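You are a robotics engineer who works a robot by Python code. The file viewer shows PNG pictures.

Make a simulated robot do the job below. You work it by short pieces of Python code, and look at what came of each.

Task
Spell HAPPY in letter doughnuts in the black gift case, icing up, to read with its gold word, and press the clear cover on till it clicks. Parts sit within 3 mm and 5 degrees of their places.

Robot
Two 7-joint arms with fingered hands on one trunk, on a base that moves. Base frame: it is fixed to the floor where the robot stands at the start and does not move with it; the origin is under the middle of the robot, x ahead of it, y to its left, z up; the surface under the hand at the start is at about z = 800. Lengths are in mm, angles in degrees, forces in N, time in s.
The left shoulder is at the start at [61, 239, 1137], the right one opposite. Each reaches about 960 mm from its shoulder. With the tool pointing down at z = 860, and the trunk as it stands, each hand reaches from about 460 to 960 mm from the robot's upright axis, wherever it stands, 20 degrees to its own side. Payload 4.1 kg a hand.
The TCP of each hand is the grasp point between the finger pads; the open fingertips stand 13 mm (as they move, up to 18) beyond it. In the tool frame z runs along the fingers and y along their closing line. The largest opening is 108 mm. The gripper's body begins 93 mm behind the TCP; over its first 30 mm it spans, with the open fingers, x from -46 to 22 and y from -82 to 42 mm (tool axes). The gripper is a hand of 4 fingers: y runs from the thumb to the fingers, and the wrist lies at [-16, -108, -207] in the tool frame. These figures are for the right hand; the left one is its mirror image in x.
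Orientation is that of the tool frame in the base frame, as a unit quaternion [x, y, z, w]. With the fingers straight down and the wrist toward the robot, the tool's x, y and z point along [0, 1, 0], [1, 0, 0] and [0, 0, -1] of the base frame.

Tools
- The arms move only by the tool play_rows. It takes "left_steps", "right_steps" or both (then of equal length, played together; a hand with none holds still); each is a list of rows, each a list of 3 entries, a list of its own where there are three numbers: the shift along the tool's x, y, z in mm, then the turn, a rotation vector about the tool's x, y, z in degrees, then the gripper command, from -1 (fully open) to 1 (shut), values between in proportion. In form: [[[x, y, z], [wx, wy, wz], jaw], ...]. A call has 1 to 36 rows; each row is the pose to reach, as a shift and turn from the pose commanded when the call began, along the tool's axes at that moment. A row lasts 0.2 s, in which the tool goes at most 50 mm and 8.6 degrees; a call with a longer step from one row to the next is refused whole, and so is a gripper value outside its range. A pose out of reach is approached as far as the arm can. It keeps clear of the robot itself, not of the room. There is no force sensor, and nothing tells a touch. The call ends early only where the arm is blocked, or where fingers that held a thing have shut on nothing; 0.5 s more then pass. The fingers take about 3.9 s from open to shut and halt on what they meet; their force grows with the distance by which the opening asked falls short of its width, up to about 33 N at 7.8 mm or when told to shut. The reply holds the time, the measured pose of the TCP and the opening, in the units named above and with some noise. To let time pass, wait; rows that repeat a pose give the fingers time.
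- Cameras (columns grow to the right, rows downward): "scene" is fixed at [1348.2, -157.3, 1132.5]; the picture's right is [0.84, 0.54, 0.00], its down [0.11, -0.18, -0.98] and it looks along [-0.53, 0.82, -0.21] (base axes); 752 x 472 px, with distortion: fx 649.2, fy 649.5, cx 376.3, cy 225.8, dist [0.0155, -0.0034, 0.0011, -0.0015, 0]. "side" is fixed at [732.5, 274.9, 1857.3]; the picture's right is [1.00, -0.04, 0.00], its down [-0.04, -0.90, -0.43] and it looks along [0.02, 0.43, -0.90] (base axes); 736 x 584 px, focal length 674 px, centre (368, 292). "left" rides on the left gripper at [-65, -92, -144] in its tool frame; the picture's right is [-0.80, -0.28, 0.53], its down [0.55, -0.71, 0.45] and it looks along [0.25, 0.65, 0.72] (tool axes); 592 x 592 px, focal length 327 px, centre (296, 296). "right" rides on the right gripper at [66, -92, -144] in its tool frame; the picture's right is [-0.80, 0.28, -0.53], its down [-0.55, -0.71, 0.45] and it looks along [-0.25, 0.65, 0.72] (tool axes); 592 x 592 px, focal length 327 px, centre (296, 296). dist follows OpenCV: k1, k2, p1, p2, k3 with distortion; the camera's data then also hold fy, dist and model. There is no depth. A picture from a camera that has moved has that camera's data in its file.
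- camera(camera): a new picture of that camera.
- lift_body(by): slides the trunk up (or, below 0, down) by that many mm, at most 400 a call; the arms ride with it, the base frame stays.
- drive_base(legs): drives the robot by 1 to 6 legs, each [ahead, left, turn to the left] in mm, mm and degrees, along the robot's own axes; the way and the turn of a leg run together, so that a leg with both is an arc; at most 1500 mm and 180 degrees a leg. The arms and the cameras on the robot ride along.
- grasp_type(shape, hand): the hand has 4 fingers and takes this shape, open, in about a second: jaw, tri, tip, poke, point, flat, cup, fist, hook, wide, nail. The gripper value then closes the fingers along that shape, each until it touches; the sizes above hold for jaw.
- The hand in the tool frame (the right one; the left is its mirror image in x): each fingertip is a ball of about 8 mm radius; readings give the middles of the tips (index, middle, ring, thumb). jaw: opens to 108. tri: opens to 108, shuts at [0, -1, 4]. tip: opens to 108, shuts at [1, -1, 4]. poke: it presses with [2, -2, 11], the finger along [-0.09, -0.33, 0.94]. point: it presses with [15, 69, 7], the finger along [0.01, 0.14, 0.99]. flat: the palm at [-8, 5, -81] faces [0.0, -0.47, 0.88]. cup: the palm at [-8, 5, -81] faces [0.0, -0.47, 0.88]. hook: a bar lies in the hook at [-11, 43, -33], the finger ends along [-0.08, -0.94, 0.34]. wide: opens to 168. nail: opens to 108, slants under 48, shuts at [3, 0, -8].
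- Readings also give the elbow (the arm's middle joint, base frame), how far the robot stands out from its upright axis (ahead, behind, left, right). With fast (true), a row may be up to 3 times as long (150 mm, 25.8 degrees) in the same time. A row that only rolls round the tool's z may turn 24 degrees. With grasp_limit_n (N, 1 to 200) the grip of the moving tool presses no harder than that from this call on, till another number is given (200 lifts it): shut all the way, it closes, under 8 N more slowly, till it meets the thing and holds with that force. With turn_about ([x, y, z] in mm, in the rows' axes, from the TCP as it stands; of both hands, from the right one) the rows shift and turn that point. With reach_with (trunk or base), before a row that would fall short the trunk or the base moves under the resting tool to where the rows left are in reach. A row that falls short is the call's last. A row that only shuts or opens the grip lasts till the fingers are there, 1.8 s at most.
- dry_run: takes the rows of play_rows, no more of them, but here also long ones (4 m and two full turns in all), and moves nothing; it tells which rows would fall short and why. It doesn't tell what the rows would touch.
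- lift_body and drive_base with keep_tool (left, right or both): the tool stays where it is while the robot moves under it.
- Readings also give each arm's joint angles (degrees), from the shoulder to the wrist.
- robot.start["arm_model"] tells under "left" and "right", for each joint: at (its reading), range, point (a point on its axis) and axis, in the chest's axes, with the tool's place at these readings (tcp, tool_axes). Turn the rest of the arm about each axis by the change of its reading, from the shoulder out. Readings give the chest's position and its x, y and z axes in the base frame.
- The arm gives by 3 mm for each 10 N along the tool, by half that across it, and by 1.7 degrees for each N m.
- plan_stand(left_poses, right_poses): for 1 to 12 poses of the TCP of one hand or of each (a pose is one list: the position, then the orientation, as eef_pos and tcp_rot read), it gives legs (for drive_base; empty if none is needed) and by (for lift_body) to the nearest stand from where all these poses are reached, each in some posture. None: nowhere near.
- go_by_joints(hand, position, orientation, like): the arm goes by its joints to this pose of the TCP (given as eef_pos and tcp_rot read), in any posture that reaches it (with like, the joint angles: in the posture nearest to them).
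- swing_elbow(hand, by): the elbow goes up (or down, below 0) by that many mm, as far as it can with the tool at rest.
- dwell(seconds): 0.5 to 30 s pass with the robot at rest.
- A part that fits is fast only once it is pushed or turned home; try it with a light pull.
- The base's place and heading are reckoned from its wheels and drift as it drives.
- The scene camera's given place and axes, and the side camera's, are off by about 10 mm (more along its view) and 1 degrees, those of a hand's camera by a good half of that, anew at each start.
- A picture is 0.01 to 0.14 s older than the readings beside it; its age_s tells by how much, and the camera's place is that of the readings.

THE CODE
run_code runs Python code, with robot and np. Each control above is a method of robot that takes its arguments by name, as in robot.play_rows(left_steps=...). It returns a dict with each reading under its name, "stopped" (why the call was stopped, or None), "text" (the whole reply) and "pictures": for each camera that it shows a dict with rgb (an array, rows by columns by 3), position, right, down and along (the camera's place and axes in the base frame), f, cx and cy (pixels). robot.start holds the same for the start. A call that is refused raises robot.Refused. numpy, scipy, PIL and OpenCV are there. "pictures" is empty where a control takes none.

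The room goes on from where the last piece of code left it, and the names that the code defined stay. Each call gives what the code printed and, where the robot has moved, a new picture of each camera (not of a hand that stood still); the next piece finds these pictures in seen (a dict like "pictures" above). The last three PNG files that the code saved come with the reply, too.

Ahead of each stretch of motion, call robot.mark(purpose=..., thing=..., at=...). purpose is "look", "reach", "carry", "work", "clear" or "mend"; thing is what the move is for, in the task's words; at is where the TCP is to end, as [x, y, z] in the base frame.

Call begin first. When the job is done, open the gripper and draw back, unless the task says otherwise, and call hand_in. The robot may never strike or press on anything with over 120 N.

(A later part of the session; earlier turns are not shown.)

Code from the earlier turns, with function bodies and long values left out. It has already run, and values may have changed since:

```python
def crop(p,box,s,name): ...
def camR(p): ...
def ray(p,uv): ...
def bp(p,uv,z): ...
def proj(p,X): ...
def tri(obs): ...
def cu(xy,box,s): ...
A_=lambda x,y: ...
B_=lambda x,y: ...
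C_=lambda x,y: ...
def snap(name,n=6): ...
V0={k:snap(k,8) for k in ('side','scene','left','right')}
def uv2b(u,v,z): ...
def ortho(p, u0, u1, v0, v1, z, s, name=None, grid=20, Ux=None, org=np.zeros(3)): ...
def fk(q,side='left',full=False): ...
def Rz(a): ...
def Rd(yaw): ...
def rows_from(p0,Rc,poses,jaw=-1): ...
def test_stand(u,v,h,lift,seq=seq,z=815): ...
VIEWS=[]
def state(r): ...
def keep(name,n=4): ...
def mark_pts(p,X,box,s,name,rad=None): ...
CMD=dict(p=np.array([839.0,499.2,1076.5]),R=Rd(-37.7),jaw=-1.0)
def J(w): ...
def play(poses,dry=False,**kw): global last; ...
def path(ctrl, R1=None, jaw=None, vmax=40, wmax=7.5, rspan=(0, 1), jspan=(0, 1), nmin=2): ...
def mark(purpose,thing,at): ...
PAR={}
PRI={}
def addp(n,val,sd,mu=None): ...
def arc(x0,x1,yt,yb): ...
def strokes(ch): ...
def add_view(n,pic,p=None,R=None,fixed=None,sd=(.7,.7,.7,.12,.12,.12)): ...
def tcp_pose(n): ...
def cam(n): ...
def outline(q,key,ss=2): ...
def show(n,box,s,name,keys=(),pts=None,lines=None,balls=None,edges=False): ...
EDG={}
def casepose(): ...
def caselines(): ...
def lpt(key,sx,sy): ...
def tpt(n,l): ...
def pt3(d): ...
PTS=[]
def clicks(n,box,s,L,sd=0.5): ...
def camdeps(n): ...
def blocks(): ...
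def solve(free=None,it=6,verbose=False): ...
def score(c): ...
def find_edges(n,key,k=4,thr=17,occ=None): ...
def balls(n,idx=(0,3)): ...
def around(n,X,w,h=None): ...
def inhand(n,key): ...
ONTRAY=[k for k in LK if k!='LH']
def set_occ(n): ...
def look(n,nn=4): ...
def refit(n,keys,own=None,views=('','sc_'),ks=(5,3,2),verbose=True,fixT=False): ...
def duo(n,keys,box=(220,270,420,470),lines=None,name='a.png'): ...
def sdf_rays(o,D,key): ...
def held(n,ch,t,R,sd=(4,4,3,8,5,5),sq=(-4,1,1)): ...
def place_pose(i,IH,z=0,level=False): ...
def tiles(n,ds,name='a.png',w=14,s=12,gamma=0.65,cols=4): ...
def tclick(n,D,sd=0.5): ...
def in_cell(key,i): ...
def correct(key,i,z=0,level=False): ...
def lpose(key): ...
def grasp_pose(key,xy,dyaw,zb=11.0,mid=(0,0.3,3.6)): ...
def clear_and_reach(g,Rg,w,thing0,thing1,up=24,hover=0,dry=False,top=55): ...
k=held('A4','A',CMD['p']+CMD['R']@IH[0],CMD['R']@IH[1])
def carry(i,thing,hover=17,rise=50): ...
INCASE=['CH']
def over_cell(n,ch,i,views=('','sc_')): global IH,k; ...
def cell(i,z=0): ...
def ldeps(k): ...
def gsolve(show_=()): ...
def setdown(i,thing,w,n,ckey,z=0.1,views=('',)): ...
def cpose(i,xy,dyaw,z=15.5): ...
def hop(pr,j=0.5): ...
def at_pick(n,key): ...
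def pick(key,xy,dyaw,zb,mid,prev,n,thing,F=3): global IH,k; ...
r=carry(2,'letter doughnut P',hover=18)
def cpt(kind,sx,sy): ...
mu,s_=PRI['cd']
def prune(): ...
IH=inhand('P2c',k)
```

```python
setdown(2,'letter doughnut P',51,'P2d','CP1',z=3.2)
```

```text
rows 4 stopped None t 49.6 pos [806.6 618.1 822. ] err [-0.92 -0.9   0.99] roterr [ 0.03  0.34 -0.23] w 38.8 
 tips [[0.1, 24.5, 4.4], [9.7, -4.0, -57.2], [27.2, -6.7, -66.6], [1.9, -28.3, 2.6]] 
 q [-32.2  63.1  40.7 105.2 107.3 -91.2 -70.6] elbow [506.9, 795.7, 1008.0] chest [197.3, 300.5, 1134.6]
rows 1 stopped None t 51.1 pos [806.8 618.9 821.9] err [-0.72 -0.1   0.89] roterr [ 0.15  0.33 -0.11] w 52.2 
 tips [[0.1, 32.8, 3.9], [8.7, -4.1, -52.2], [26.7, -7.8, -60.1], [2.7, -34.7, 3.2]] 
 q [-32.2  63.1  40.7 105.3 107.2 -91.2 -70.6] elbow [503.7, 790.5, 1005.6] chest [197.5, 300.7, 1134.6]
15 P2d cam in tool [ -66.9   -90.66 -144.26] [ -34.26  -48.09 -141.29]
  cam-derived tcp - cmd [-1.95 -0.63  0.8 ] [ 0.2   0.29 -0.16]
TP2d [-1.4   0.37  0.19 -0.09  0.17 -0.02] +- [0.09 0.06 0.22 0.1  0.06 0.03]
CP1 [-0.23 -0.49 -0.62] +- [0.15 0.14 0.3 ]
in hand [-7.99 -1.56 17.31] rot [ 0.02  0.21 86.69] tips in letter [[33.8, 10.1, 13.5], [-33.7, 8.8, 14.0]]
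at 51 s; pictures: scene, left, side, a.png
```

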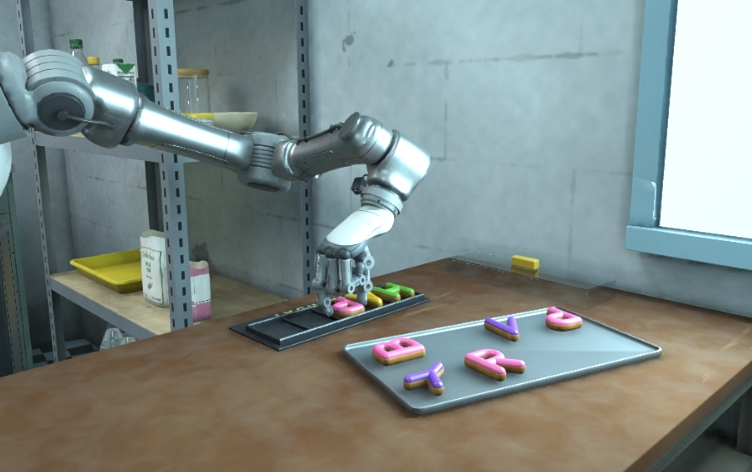

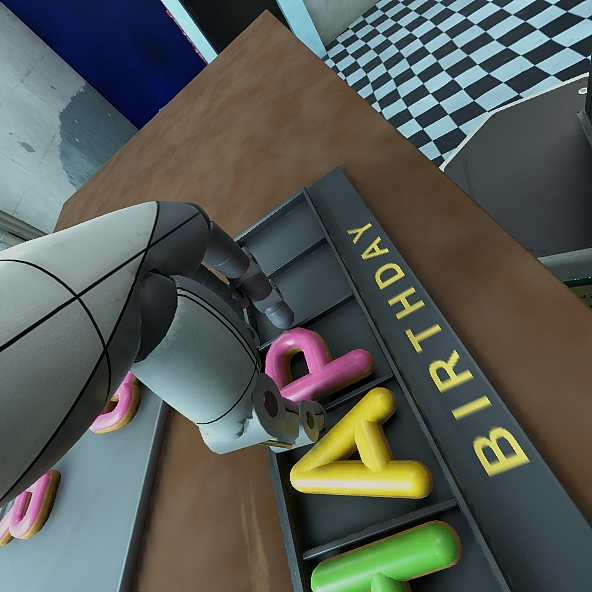

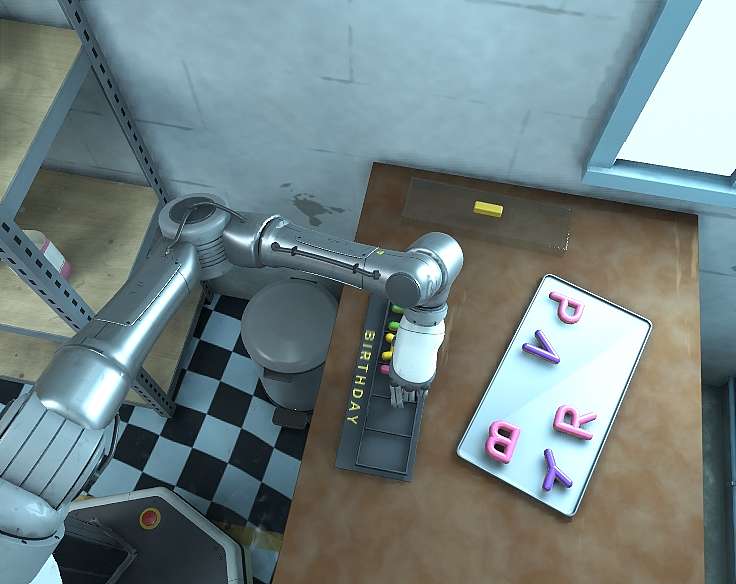

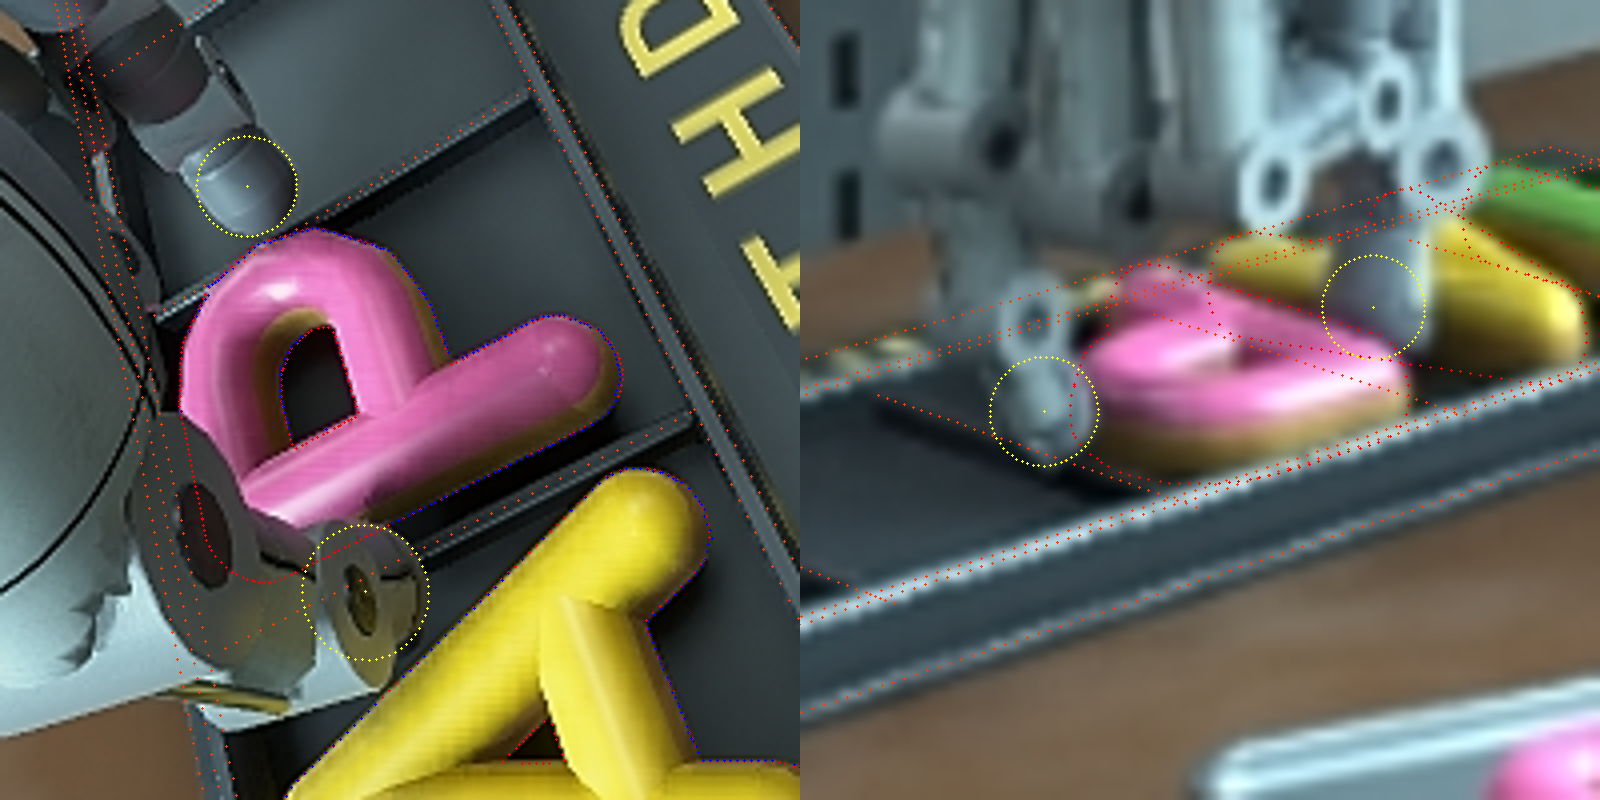

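```python
gP,Rg=grasp_pose('LP1',(-16.9,-19),90,zb=13,mid=(-0.4,0.7,3.6))
r=clear_and_reach(gP,Rg,26,'letter doughnut P','second letter doughnut P',hover=21)
at_pick('P1a','LP1')
```

```text
29 rows: every row is in reach
rows 3 stopped None t 52.1 pos [805.4 620.6 847.6] err [-2.12  1.6   2.59] roterr [ 0.15  0.33 -0.11] w 52.2 
 tips [[0.1, 32.8, 3.9], [9.0, -3.5, -51.7], [26.7, -7.8, -60.1], [2.7, -34.7, 3.2]] 
 q [-33.2  64.3  44.  106.2 109.3 -92.8 -68.8] elbow [507.7, 791.8, 1015.3] chest [197.4, 300.6, 1134.6]
rows 26 stopped None t 57.9 pos [1086.3  759.4  843.6] err [ 1.38 -2.79  3.04] roterr [-0.08  0.14 -0.06] w 27.9 
 tips [[0.7, 21.7, 3.9], [9.0, -3.5, -51.7], [27.4, -6.7, -59.9], [1.0, -22.4, 3.1]] 
 q [ 11.5  70.2   1.1  62.6  31.1 -84.2  79.2] elbow [676.5, 680.3, 1013.3] chest [198.1, 300.4, 1133.9]
16 P1a cam in tool [ -65.22  -91.6  -142.98] [ -34.3   -48.01 -141.42]
  cam-derived tcp - cmd [ 0.49 -2.87  1.56] [-0.18  0.21  0.02]
TP1a [ 1.15 -1.5   1.21 -0.14 -0.03  0.16] +- [0.16 0.16 0.25 0.22 0.23 0.09]
in hand [-17.59 -15.37  38.86] rot [  0.01   0.16 -90.16] tips in letter [[-37.1, -18.4, 34.9], [7.0, -18.6, 35.7]]
at 58 s; pictures: scene, left, side, a.png
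```

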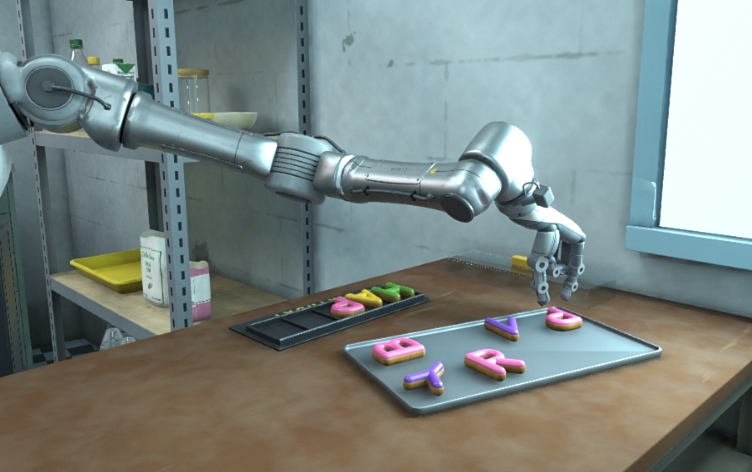

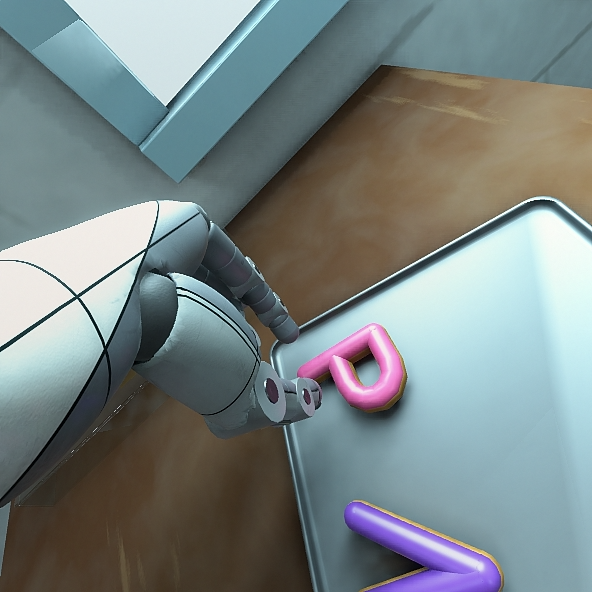

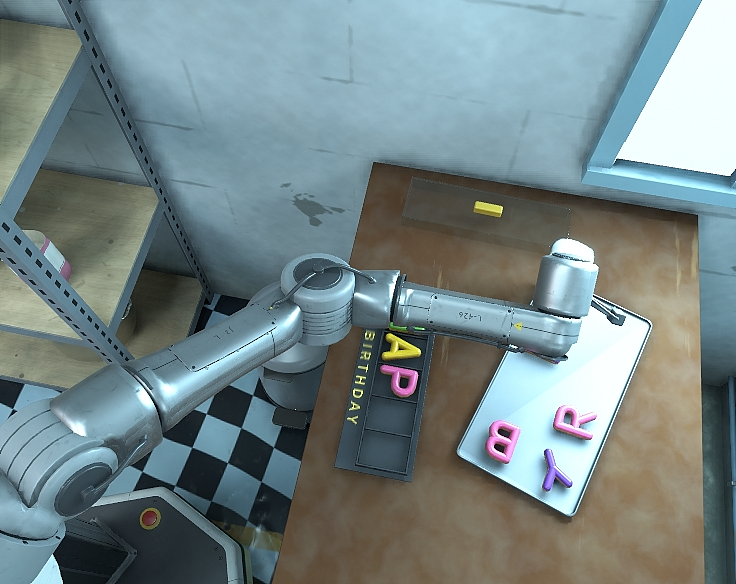

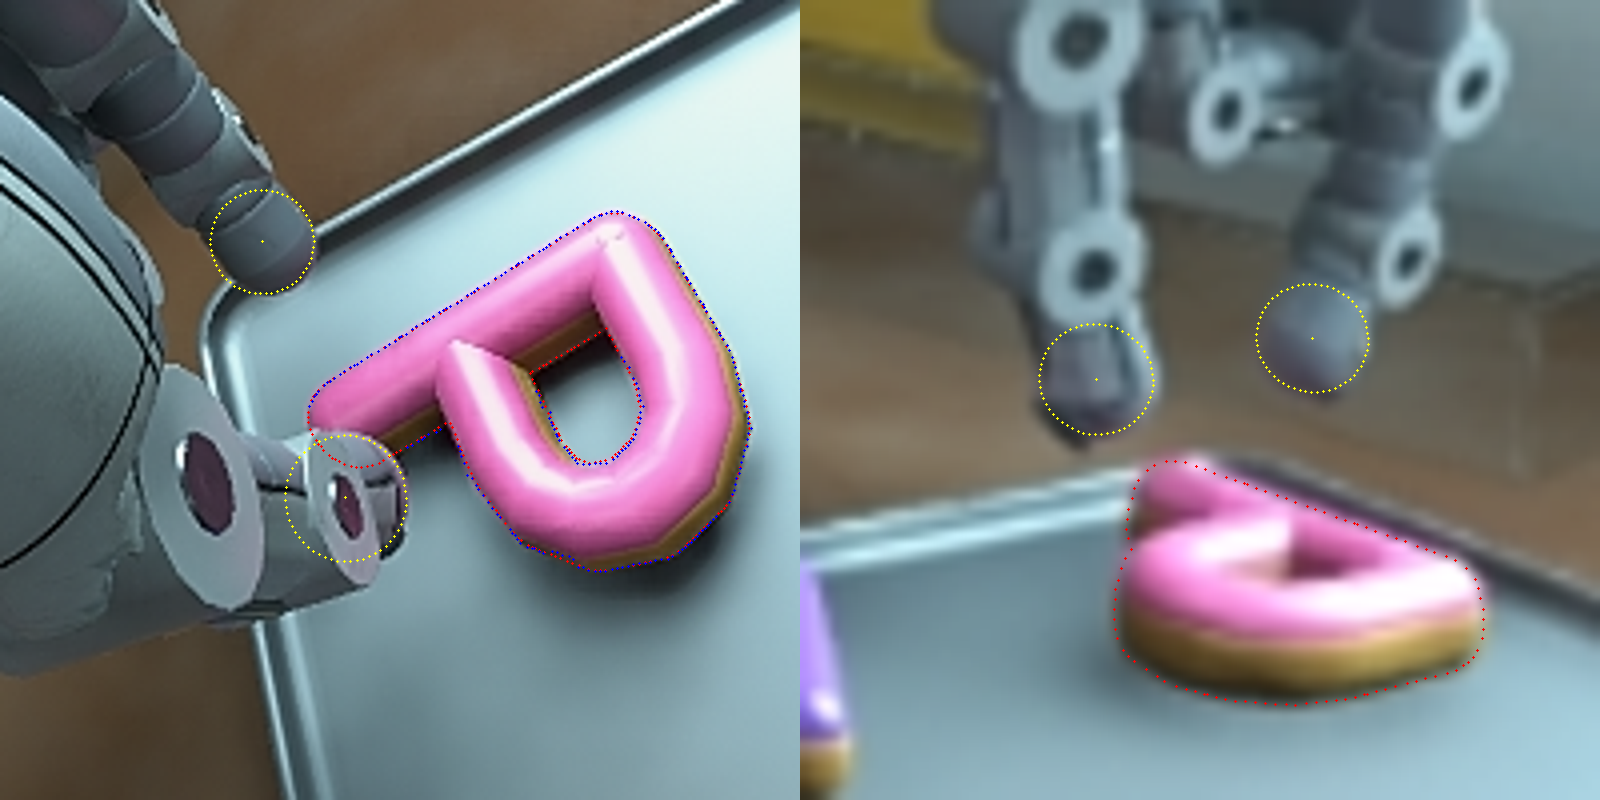

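```python
PAR['Ttmp']=PAR['TP1a']*np.array([.4,.4,0,0,0,0])
pick('LP1',(-16.9,-18.5),90,12.8,(-0.6,0.8,3.6),'tmp','P1b','second letter doughnut P',F=4); PAR.pop('Ttmp');
```

```text
rows 6 stopped None t 60.6 pos [1085.1  761.7  820.3] err [ 0.41 -0.86  0.94] roterr [-0.08  0.14 -0.06] w 11.9 
 tips [[-1.7, 11.0, 4.3], [8.4, -4.3, -54.4], [27.2, -6.7, -63.8], [0.3, -13.7, 2.9]] 
 q [ 11.3  68.6   0.4  61.1  30.1 -81.9  79.6] elbow [676.1, 675.0, 1006.5] chest [198.3, 300.3, 1133.9]
17 P1b cam in tool [ -64.84  -93.49 -144.57] [ -34.21  -48.01 -141.35]
  cam-derived tcp - cmd [-1.46 -2.47  1.01] [-0.2   0.19 -0.07]
TP1b [ 1.3  -0.87 -0.24  0.04 -0.01  0.06] +- [0.26 0.18 0.43 0.24 0.24 0.14]
FPP1b [1094.54  738.23  803.21  -27.6    -0.67    1.55   -4.54    0.72    0.51] +- [0.27 0.45 0.33 0.66 0.78 1.02 0.76 0.68 2.35]
in hand [-18.32 -16.98  15.9 ] rot [  0.67   1.71 -90.41] tips in letter [[-28.1, -17.0, 10.7], [-3.5, -18.8, 12.7]]
at 61 s; pictures: scene, left, side, a.png
```

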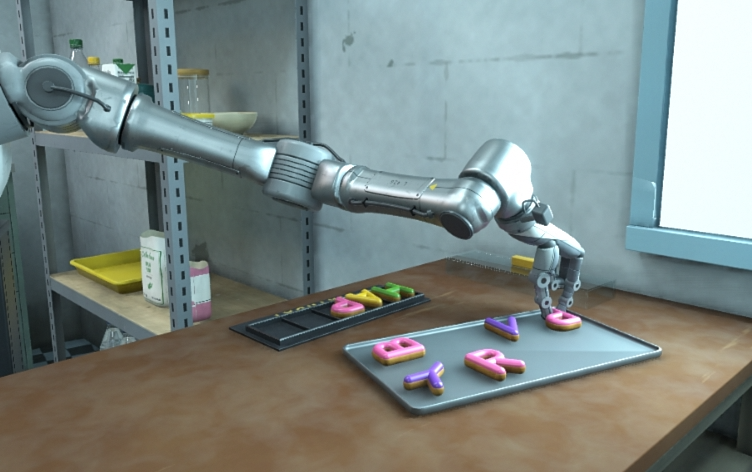

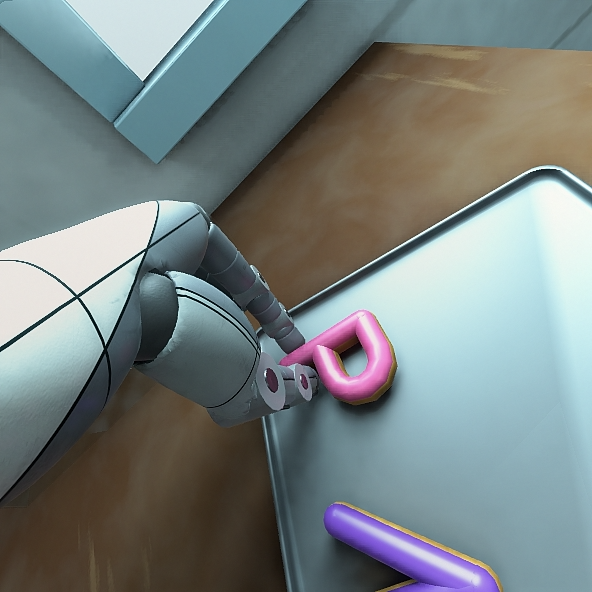

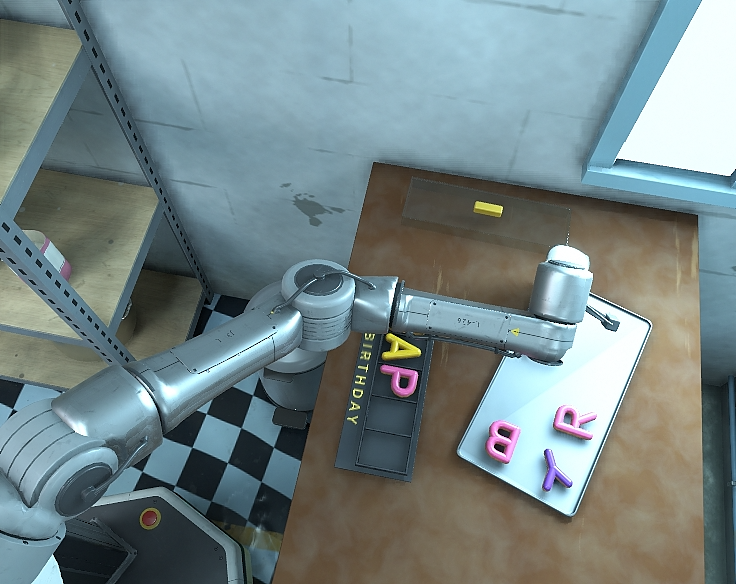

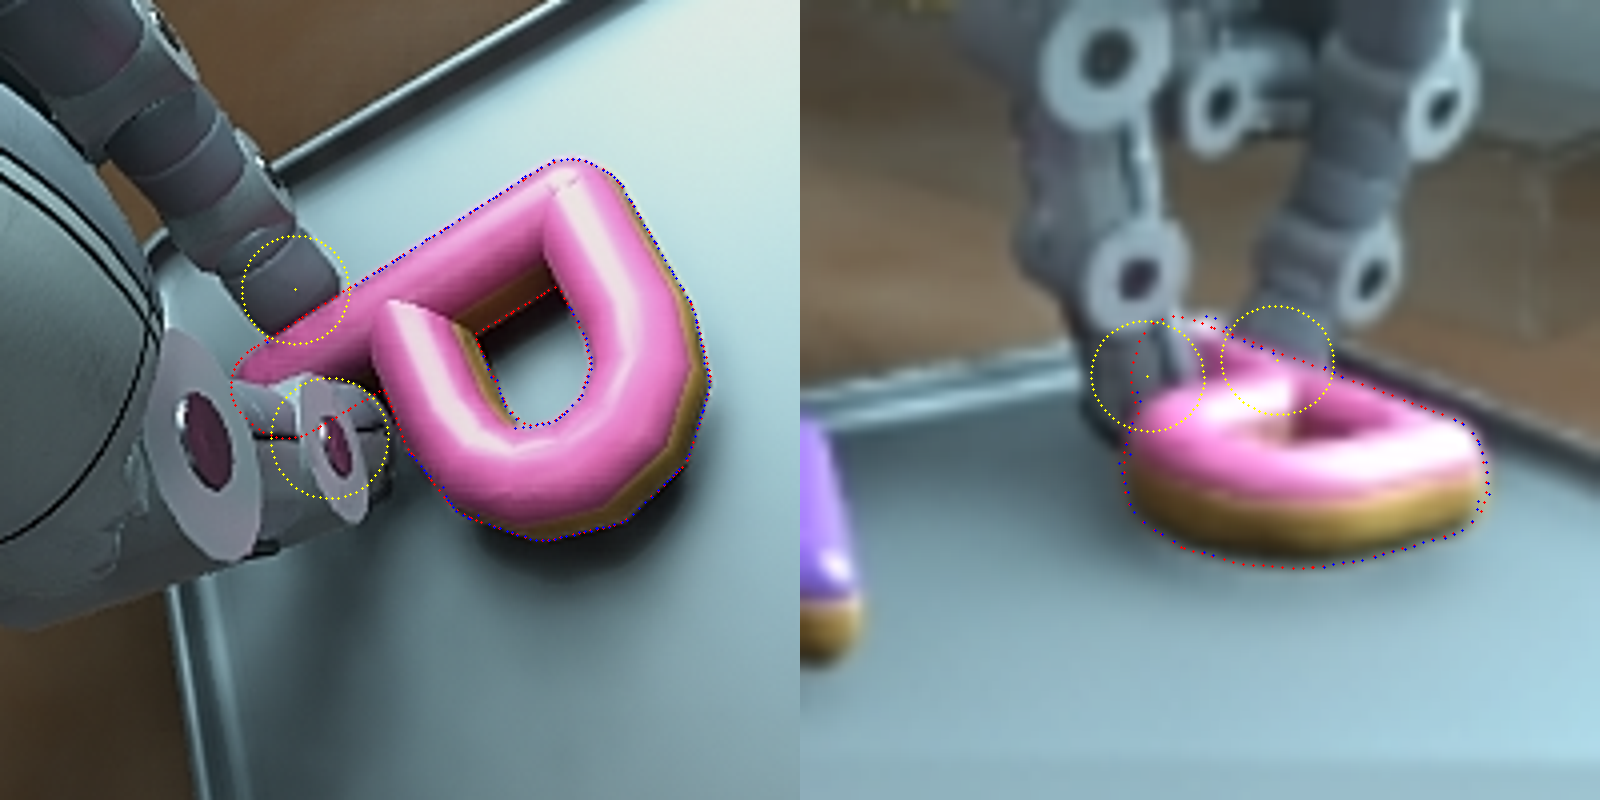

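```python
p,Rt=place_pose(3,IH); mark('carry','second letter doughnut P',p)
p0=CMD['p'].copy(); r=play([(p0+[0,0,z],CMD['R'],1.0) for z in (3,10,20)]); v=look('P1c'); PRI['TP1c'][1][:]=[1,1,1,.25,.25,.25]
k=held('P1c','P',CMD['p']+CMD['R']@IH[0],CMD['R']@IH[1],sq=(-8,0,0)); refit('P1c',ONTRAY,k); IH=inhand('P1c',k); duo('P1c',[k])
```

```text
rows 3 stopped None t 61.7 pos [1083.9  763.1  838.7] err [-0.79  0.54 -0.66] roterr [-0.08  0.14 -0.06] w 10.7 
 tips [[-1.7, 11.0, 4.3], [8.7, -3.8, -59.7], [27.3, -5.5, -68.0], [0.3, -13.7, 2.9]] 
 q [ 10.9  69.9   1.8  62.8  30.7 -84.   79. ] elbow [676.5, 677.7, 1015.3] chest [198.2, 300.4, 1133.9]
18 P1c cam in tool [ -64.84  -93.27 -145.67] [ -34.32  -47.99 -141.35]
  cam-derived tcp - cmd [-2.77 -0.79  0.6 ] [-0.16  0.25 -0.04]
TP1c [-0.29  0.13 -0.29  0.02  0.03  0.02] +- [0.3  0.21 0.58 0.24 0.24 0.16]
FPP1c [1093.14  740.96  821.21  -27.54   -3.96    5.34  -10.5     0.71    0.28] +- [0.32 0.48 0.35 0.76 0.99 1.07 0.75 0.72 2.39]
in hand [-17.73 -15.33  17.85] rot [  1.13   7.27 -90.21] tips in letter [[-27.3, -17.0, 9.9], [-2.9, -19.0, 13.5]]
at 62 s; pictures: scene, left, side, a.png
```

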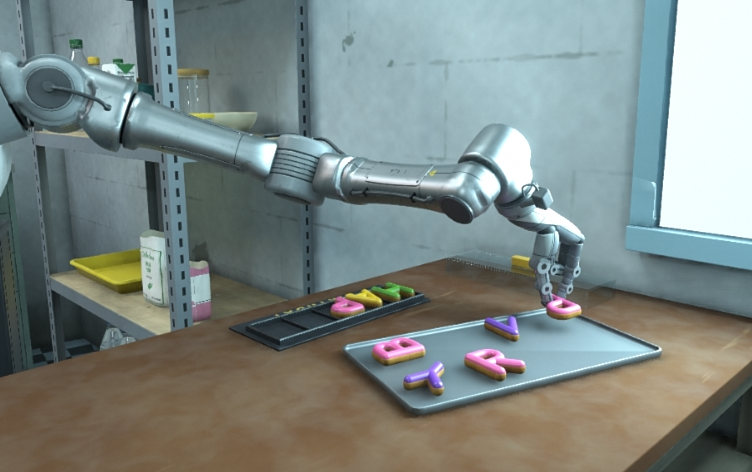

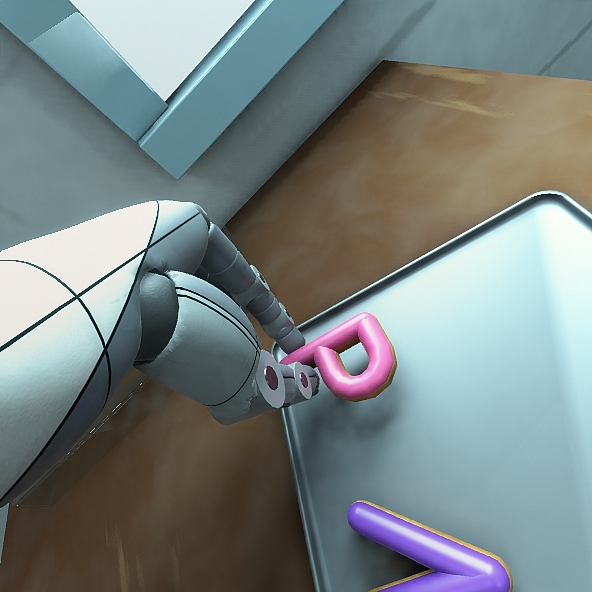

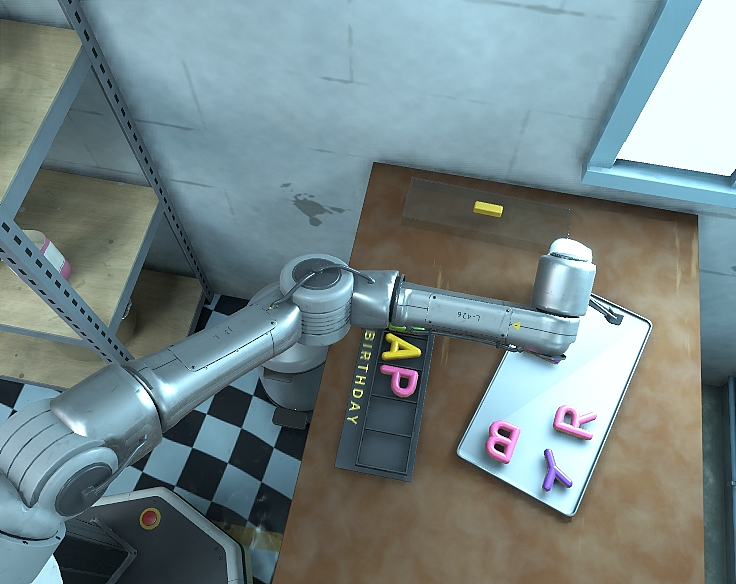

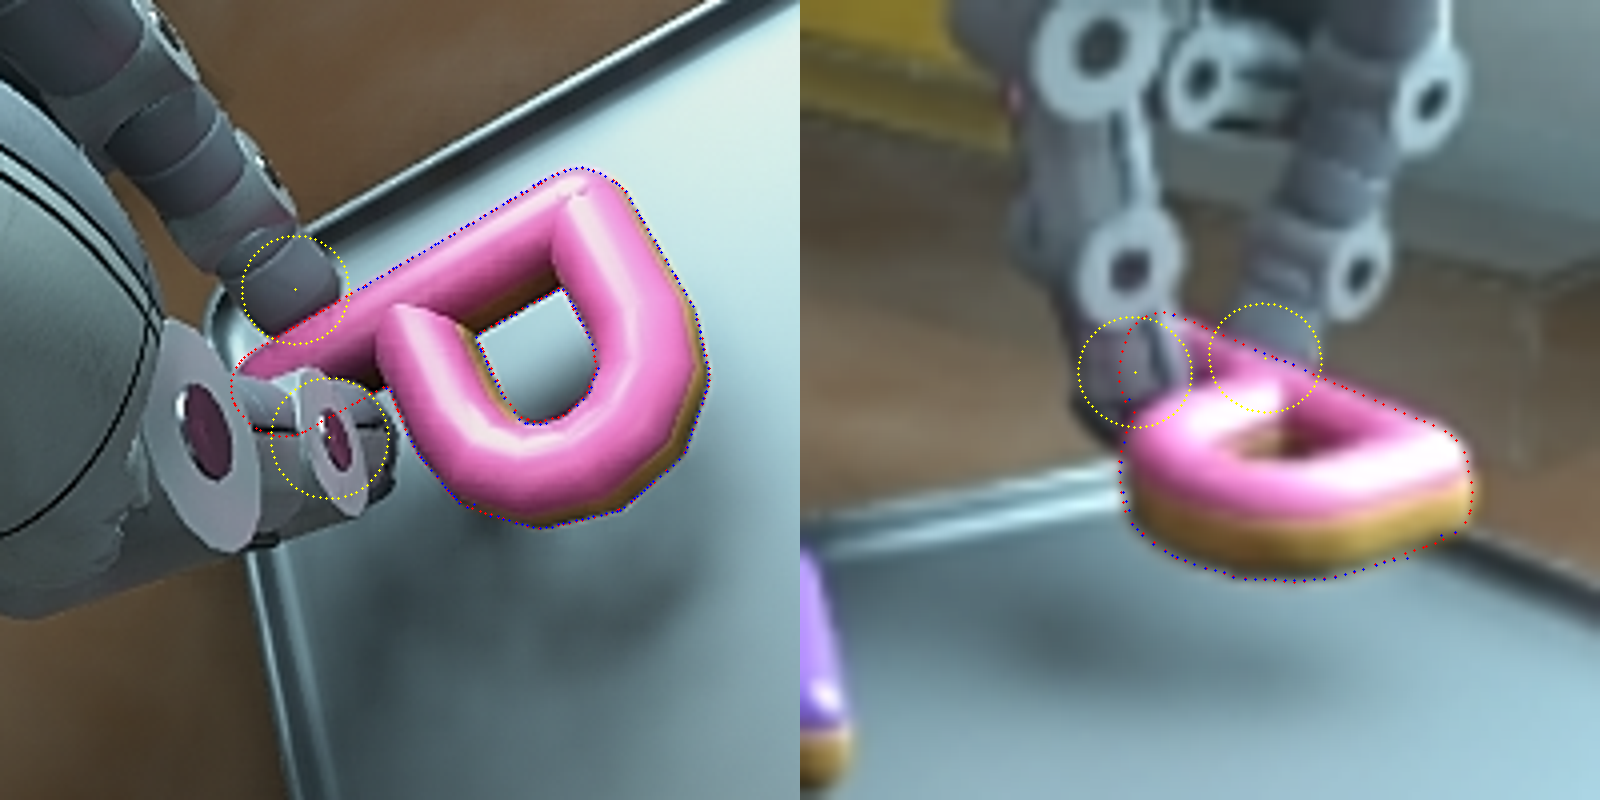

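```python
r=carry(3,'second letter doughnut P',hover=20)
if r: over_cell('P1d','P',3)
```

```text
16 rows: every row is in reach
rows 15 stopped None t 65.2 pos [771.3 585.4 841.9] err [-0.55 -0.81  0.13] roterr [ 0.    0.   -0.25] w 12.3 
 tips [[-1.7, 11.0, 4.3], [9.6, -2.4, -59.9], [27.3, -5.5, -68.0], [0.3, -13.7, 2.9]] 
 q [ -40.1   92.1   11.7  141.4   58.5 -104.   158.8] elbow [587.3, 778.0, 1159.0] chest [198.9, 299.6, 1134.0]
19 P1d cam in tool [ -66.45  -92.11 -143.8 ] [ -34.43  -48.19 -141.37]
  cam-derived tcp - cmd [-0.41 -1.47 -0.2 ] [ 0.06  0.07 -0.15]
TP1d [ 0.35  1.49 -0.33  0.11  0.51 -0.03] +- [0.14 0.31 0.45 0.12 0.07 0.07]
FPP1d [785.89 568.87 823.81 -14.62  -3.13   2.19 -12.08   1.31   0.62] +- [0.23 0.31 0.26 0.79 0.82 1.05 0.95 0.66 2.22]
in hand [-17.85 -15.13  17.47] rot [ -0.27   3.8  -91.13] tips in letter [[-26.3, -17.2, 11.4], [-1.6, -18.8, 13.7]]
FPP1d vs cell [-1.72 -0.06 19.89] [-3.11  2.21 -0.88]
at 65 s; pictures: scene, left, side, a.png, b.png
```

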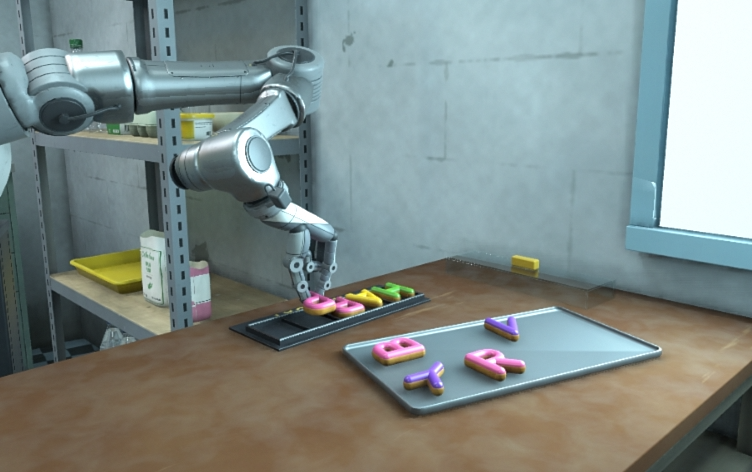

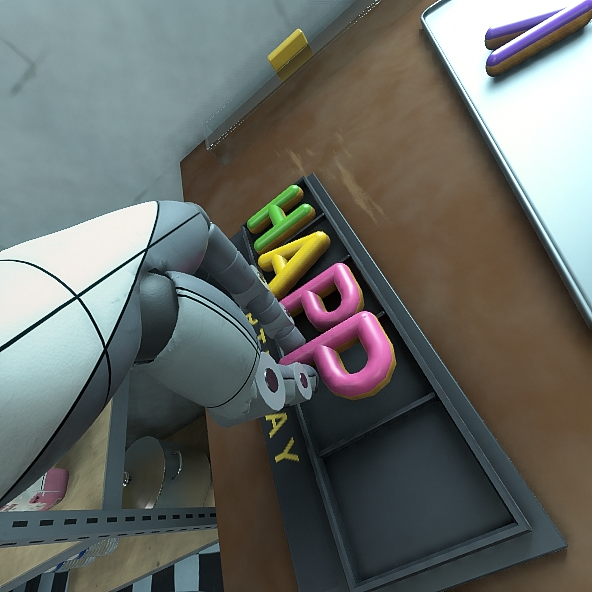

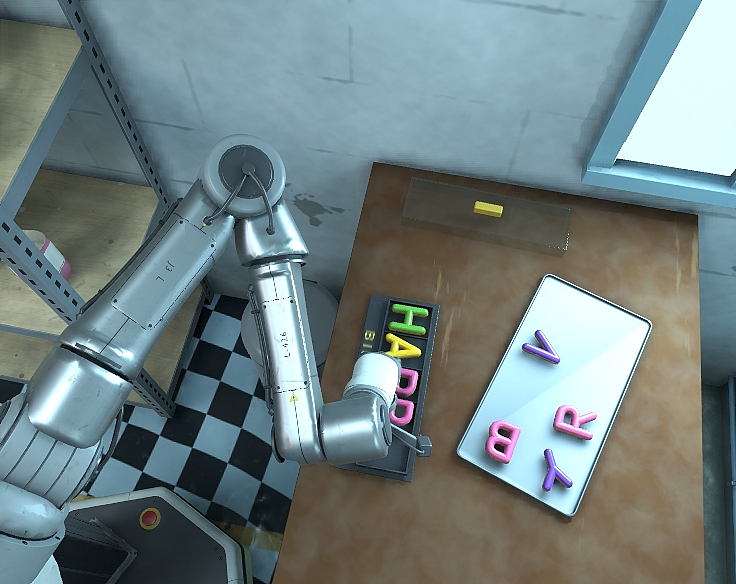

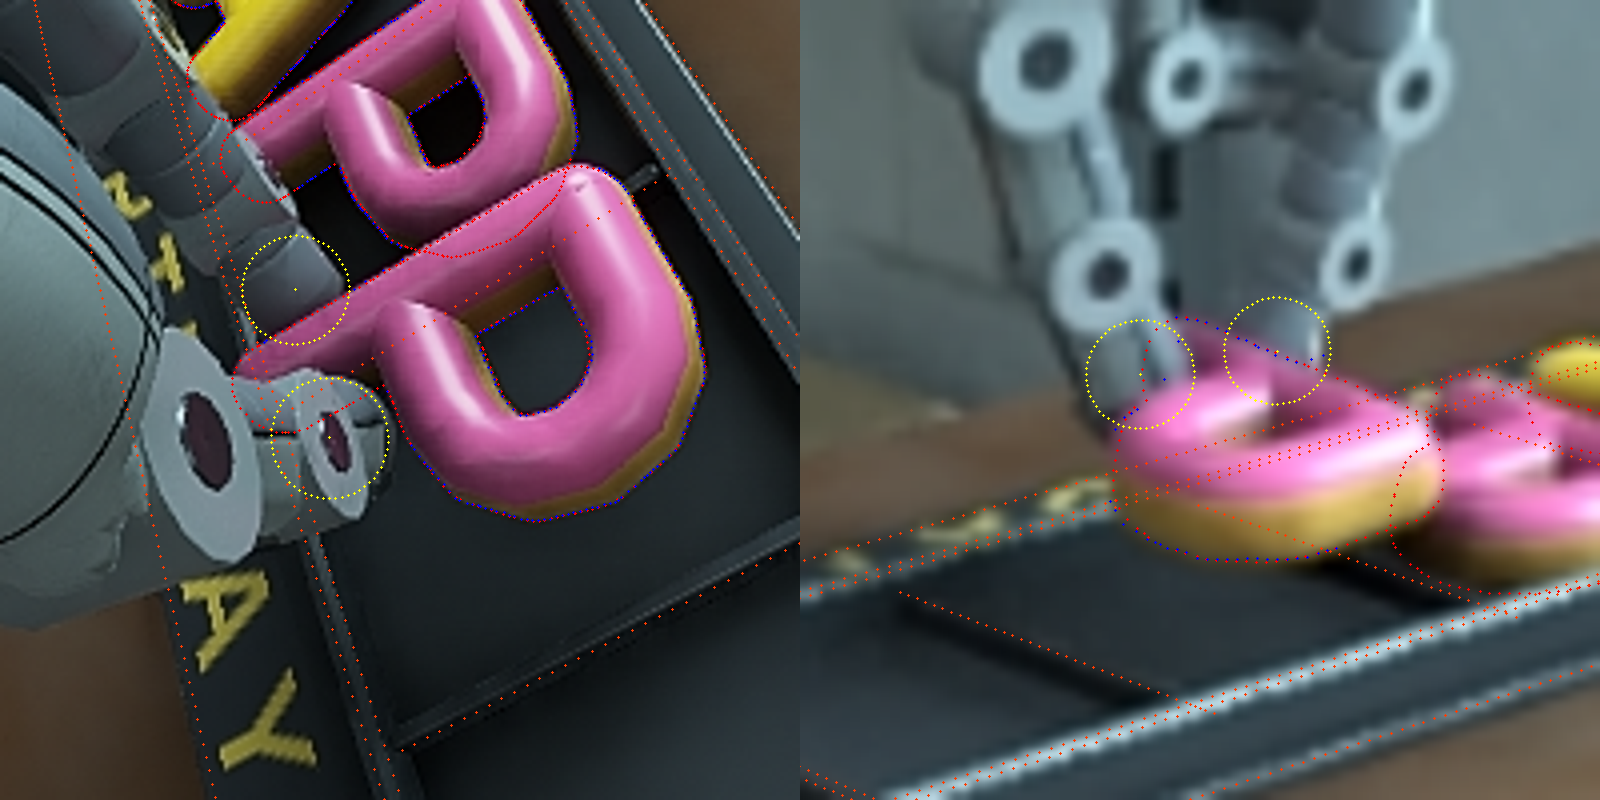

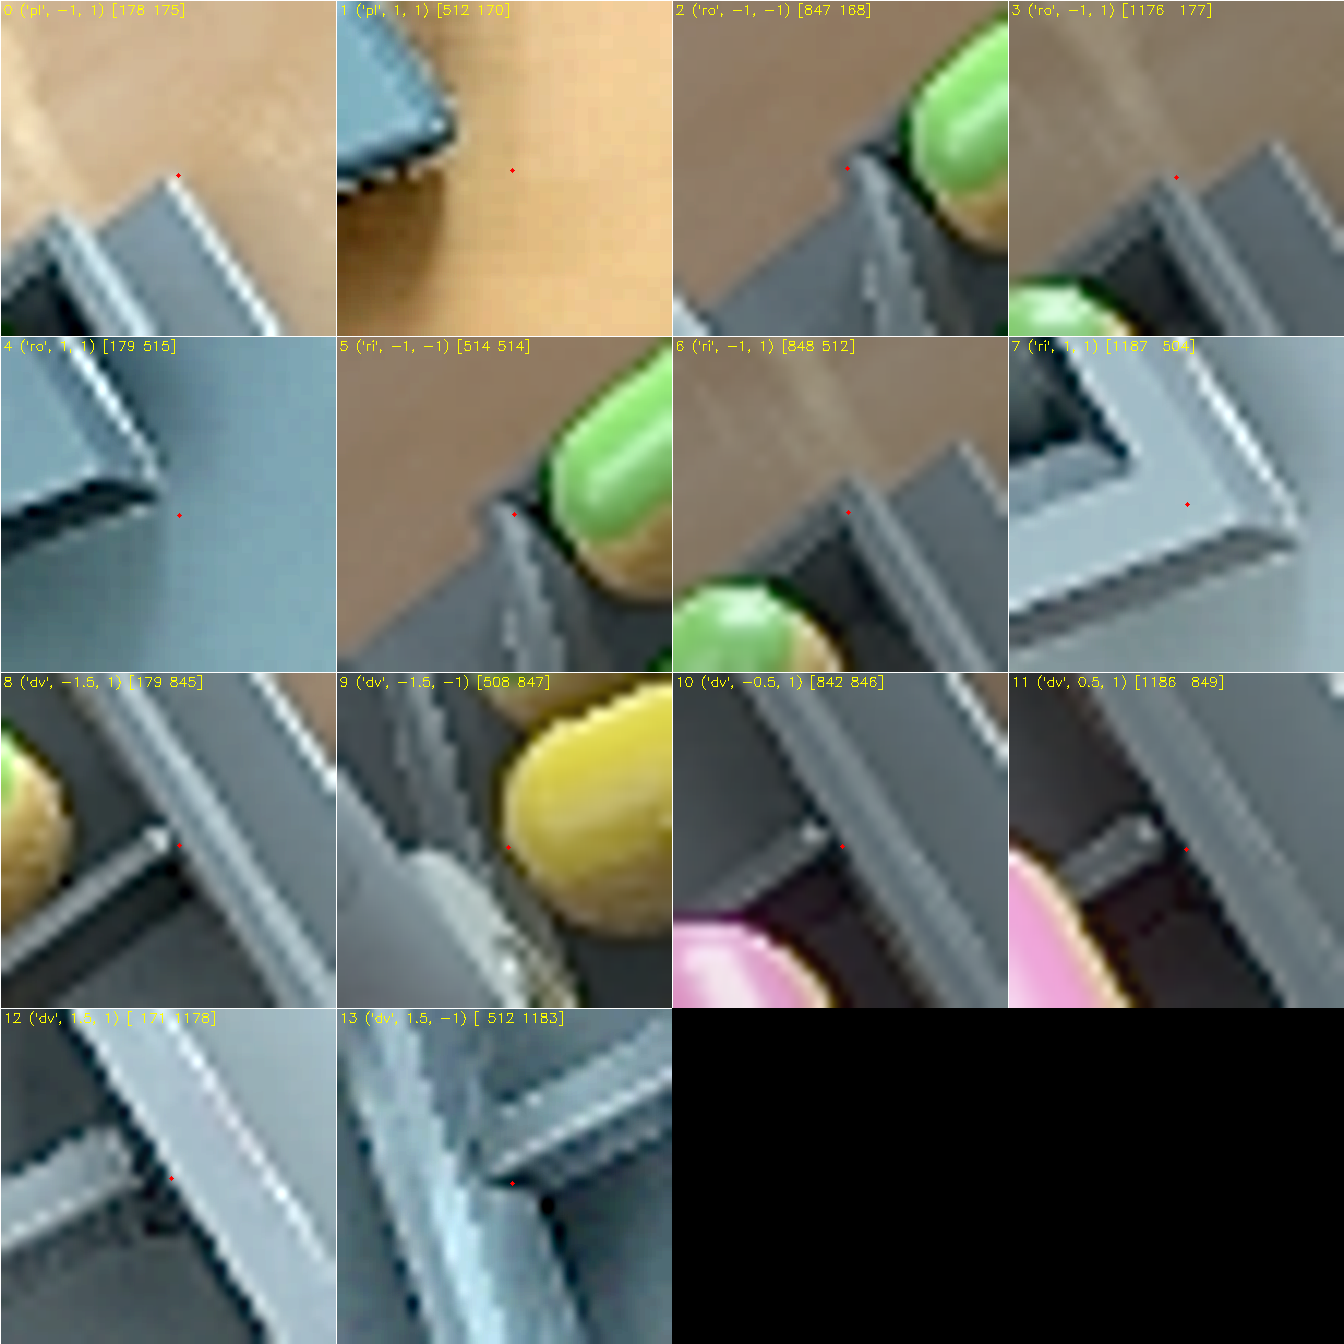

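```python
tclick('P1d',{0:(172,174),1:(457,130),3:(1168,174),4:(124,482),7:(1134,464),8:(166,836),10:(822,832),11:(1152,826),12:(122,1146),13:(484,1163)},0.4)
prune()
for c in INCASE: find_edges('sc_P1a',c,2)
for c in ('CA','CP1'): find_edges('sd_P1a',c,2)
find_edges('sd_P1d','CH',2)
solve(['TP1d'],it=1);solve(['TP1d'],it=1);solve(['TP1d'],it=1)
for _ in range(2):
    gsolve(['TA5','TP2c','TP1d'])
    refit('P1d',ONTRAY+INCASE,k,ks=(2.5,2))
IH=inhand('P1d',k); in_cell(k,3)
for n,d,uv,s in PTS:
    e=proj(cam(n),pt3(d))[0]-uv
    if np.abs(e).max()>0.9: print(n,d,e)
duo('P1d',[k]+INCASE,lines=caselines())
def diffpic(a,b,box,s,name):
    d=np.clip(128+3*(a['rgb'].astype(int)-b['rgb']),0,255).astype(np.uint8); crop(d,box,s,name)
diffpic(VIEWS[-1]['scene'],V0['scene'],(220,270,680,420),3.4,'b.png')
```

```text
he [-0.56 -4.86 -4.03  0.16  0.01  0.17] +- [0.34 0.33 0.44 0.06 0.05 0.09]
ztray [803.21] +- [0.41]
zc [1.27] +- [0.21]
case [798.89 622.26 802.57 -13.7 ] +- [0.29 0.3  0.45 0.08]
cd [ 56.33 144.61  40.27   2.47   8.87   6.08 152.93  48.73  72.59   1.07   2.49] +- [0.1  0.21 0.11 0.12 0.22 0.22 0.22 0.14 0.15 0.11 0.11]
ab [16.9  24.89] +- [0.03 0.04]
lay [ 6.87  7.85  6.21 10.84] +- [0.03 0.23 0.05 0.09]
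CH [ 0.5  -0.39  0.44] +- [0.11 0.09 0.1 ]
CA [ 0.19 -1.25 -0.64] +- [0.09 0.1  0.13]
CP1 [ 0.46 -0.13 -0.83] +- [0.12 0.11 0.24]
TA5 [ 0.55  0.14 -1.29 -0.16  0.06  0.42] +- [0.33 0.34 0.27 0.08 0.07 0.05]
TP2c [ 0.16  0.81 -1.08  0.01  0.16  0.28] +- [0.33 0.35 0.29 0.11 0.07 0.06]
TP1d [ 0.39  0.34 -0.37  0.17  0.44  0.09] +- [0.47 0.46 0.32 0.1  0.09 0.06]
TP1d [ 0.38  0.33 -0.38  0.18  0.44  0.09] +- [0.06 0.08 0.16 0.08 0.05 0.03]
FPP1d [786.17 567.81 824.12 -14.36  -3.62   1.98 -12.     0.93   0.09] +- [0.19 0.28 0.25 0.8  0.81 1.06 0.9  0.61 2.26]
he [-0.56 -4.86 -4.02  0.16  0.01  0.17] +- [0.34 0.33 0.44 0.06 0.05 0.09]
ztray [803.21] +- [0.41]
zc [1.26] +- [0.21]
case [798.89 622.26 802.57 -13.7 ] +- [0.29 0.3  0.45 0.08]
cd [ 56.33 144.61  40.26   2.47   8.87   6.07 152.93  48.73  72.59   1.07   2.49] +- [0.1  0.21 0.11 0.12 0.22 0.22 0.22 0.14 0.15 0.11 0.11]
ab [16.9  24.89] +- [0.03 0.04]
lay [ 6.87  7.86  6.21 10.84] +- [0.03 0.23 0.05 0.09]
CH [ 0.5  -0.39  0.45] +- [0.11 0.09 0.1 ]
CA [ 0.19 -1.24 -0.65] +- [0.09 0.1  0.13]
CP1 [ 0.47 -0.13 -0.85] +- [0.12 0.11 0.24]
TA5 [ 0.55  0.14 -1.29 -0.16  0.06  0.42] +- [0.33 0.34 0.27 0.08 0.07 0.05]
TP2c [ 0.15  0.81 -1.08  0.02  0.16  0.28] +- [0.33 0.35 0.29 0.11 0.07 0.06]
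TP1d [ 0.38  0.33 -0.38  0.18  0.44  0.09] +- [0.47 0.45 0.32 0.1  0.09 0.06]
TP1d [ 0.38  0.34 -0.37  0.18  0.44  0.09] +- [0.06 0.08 0.16 0.08 0.05 0.03]
FPP1d [786.2  567.91 824.06 -14.76  -3.51   2.17 -12.19   0.86  -0.27] +- [0.18 0.27 0.25 0.75 0.82 1.09 0.93 0.61 2.24]
in hand [-18.03 -14.93  17.17] rot [ -0.67   4.07 -91.39] tips in letter [[-26.0, -17.6, 11.0], [-1.3, -19.1, 13.2]]
FPP1d vs cell [-0.52  0.54 20.22] [-3.49  2.21 -1.06]
stand ('c', 'ro', 1, 1) [-1.05  0.4 ]
Hh ('c', 'ro', -1, 1) [-0.47  1.29]
Hh ('c', 'ri', -1, 1) [-0.36 -1.48]
scene0 ('c', 'ro', 1, -1) [ 0.41 -1.32]
Hh ('t', 'Hh', array([-1.2, 20.9,  4.2])) [ 0.95 -0.16]
A5 ('c', 'ro', -1, -1) [0.98 1.13]
A5 ('c', 'ro', 1, 1) [0.11 0.94]
A5 ('c', 'ri', 1, -1) [ 0.18 -1.96]
P2c ('c', 'ri', 1, -1) [-0.15 -1.99]
P1d ('c', 'dv', 0.5, 1) [0.92 0.86]
P1d ('c', 'dv', 1.5, 1) [1.14 0.85]
at 65 s; pictures: a.png, b.png
```

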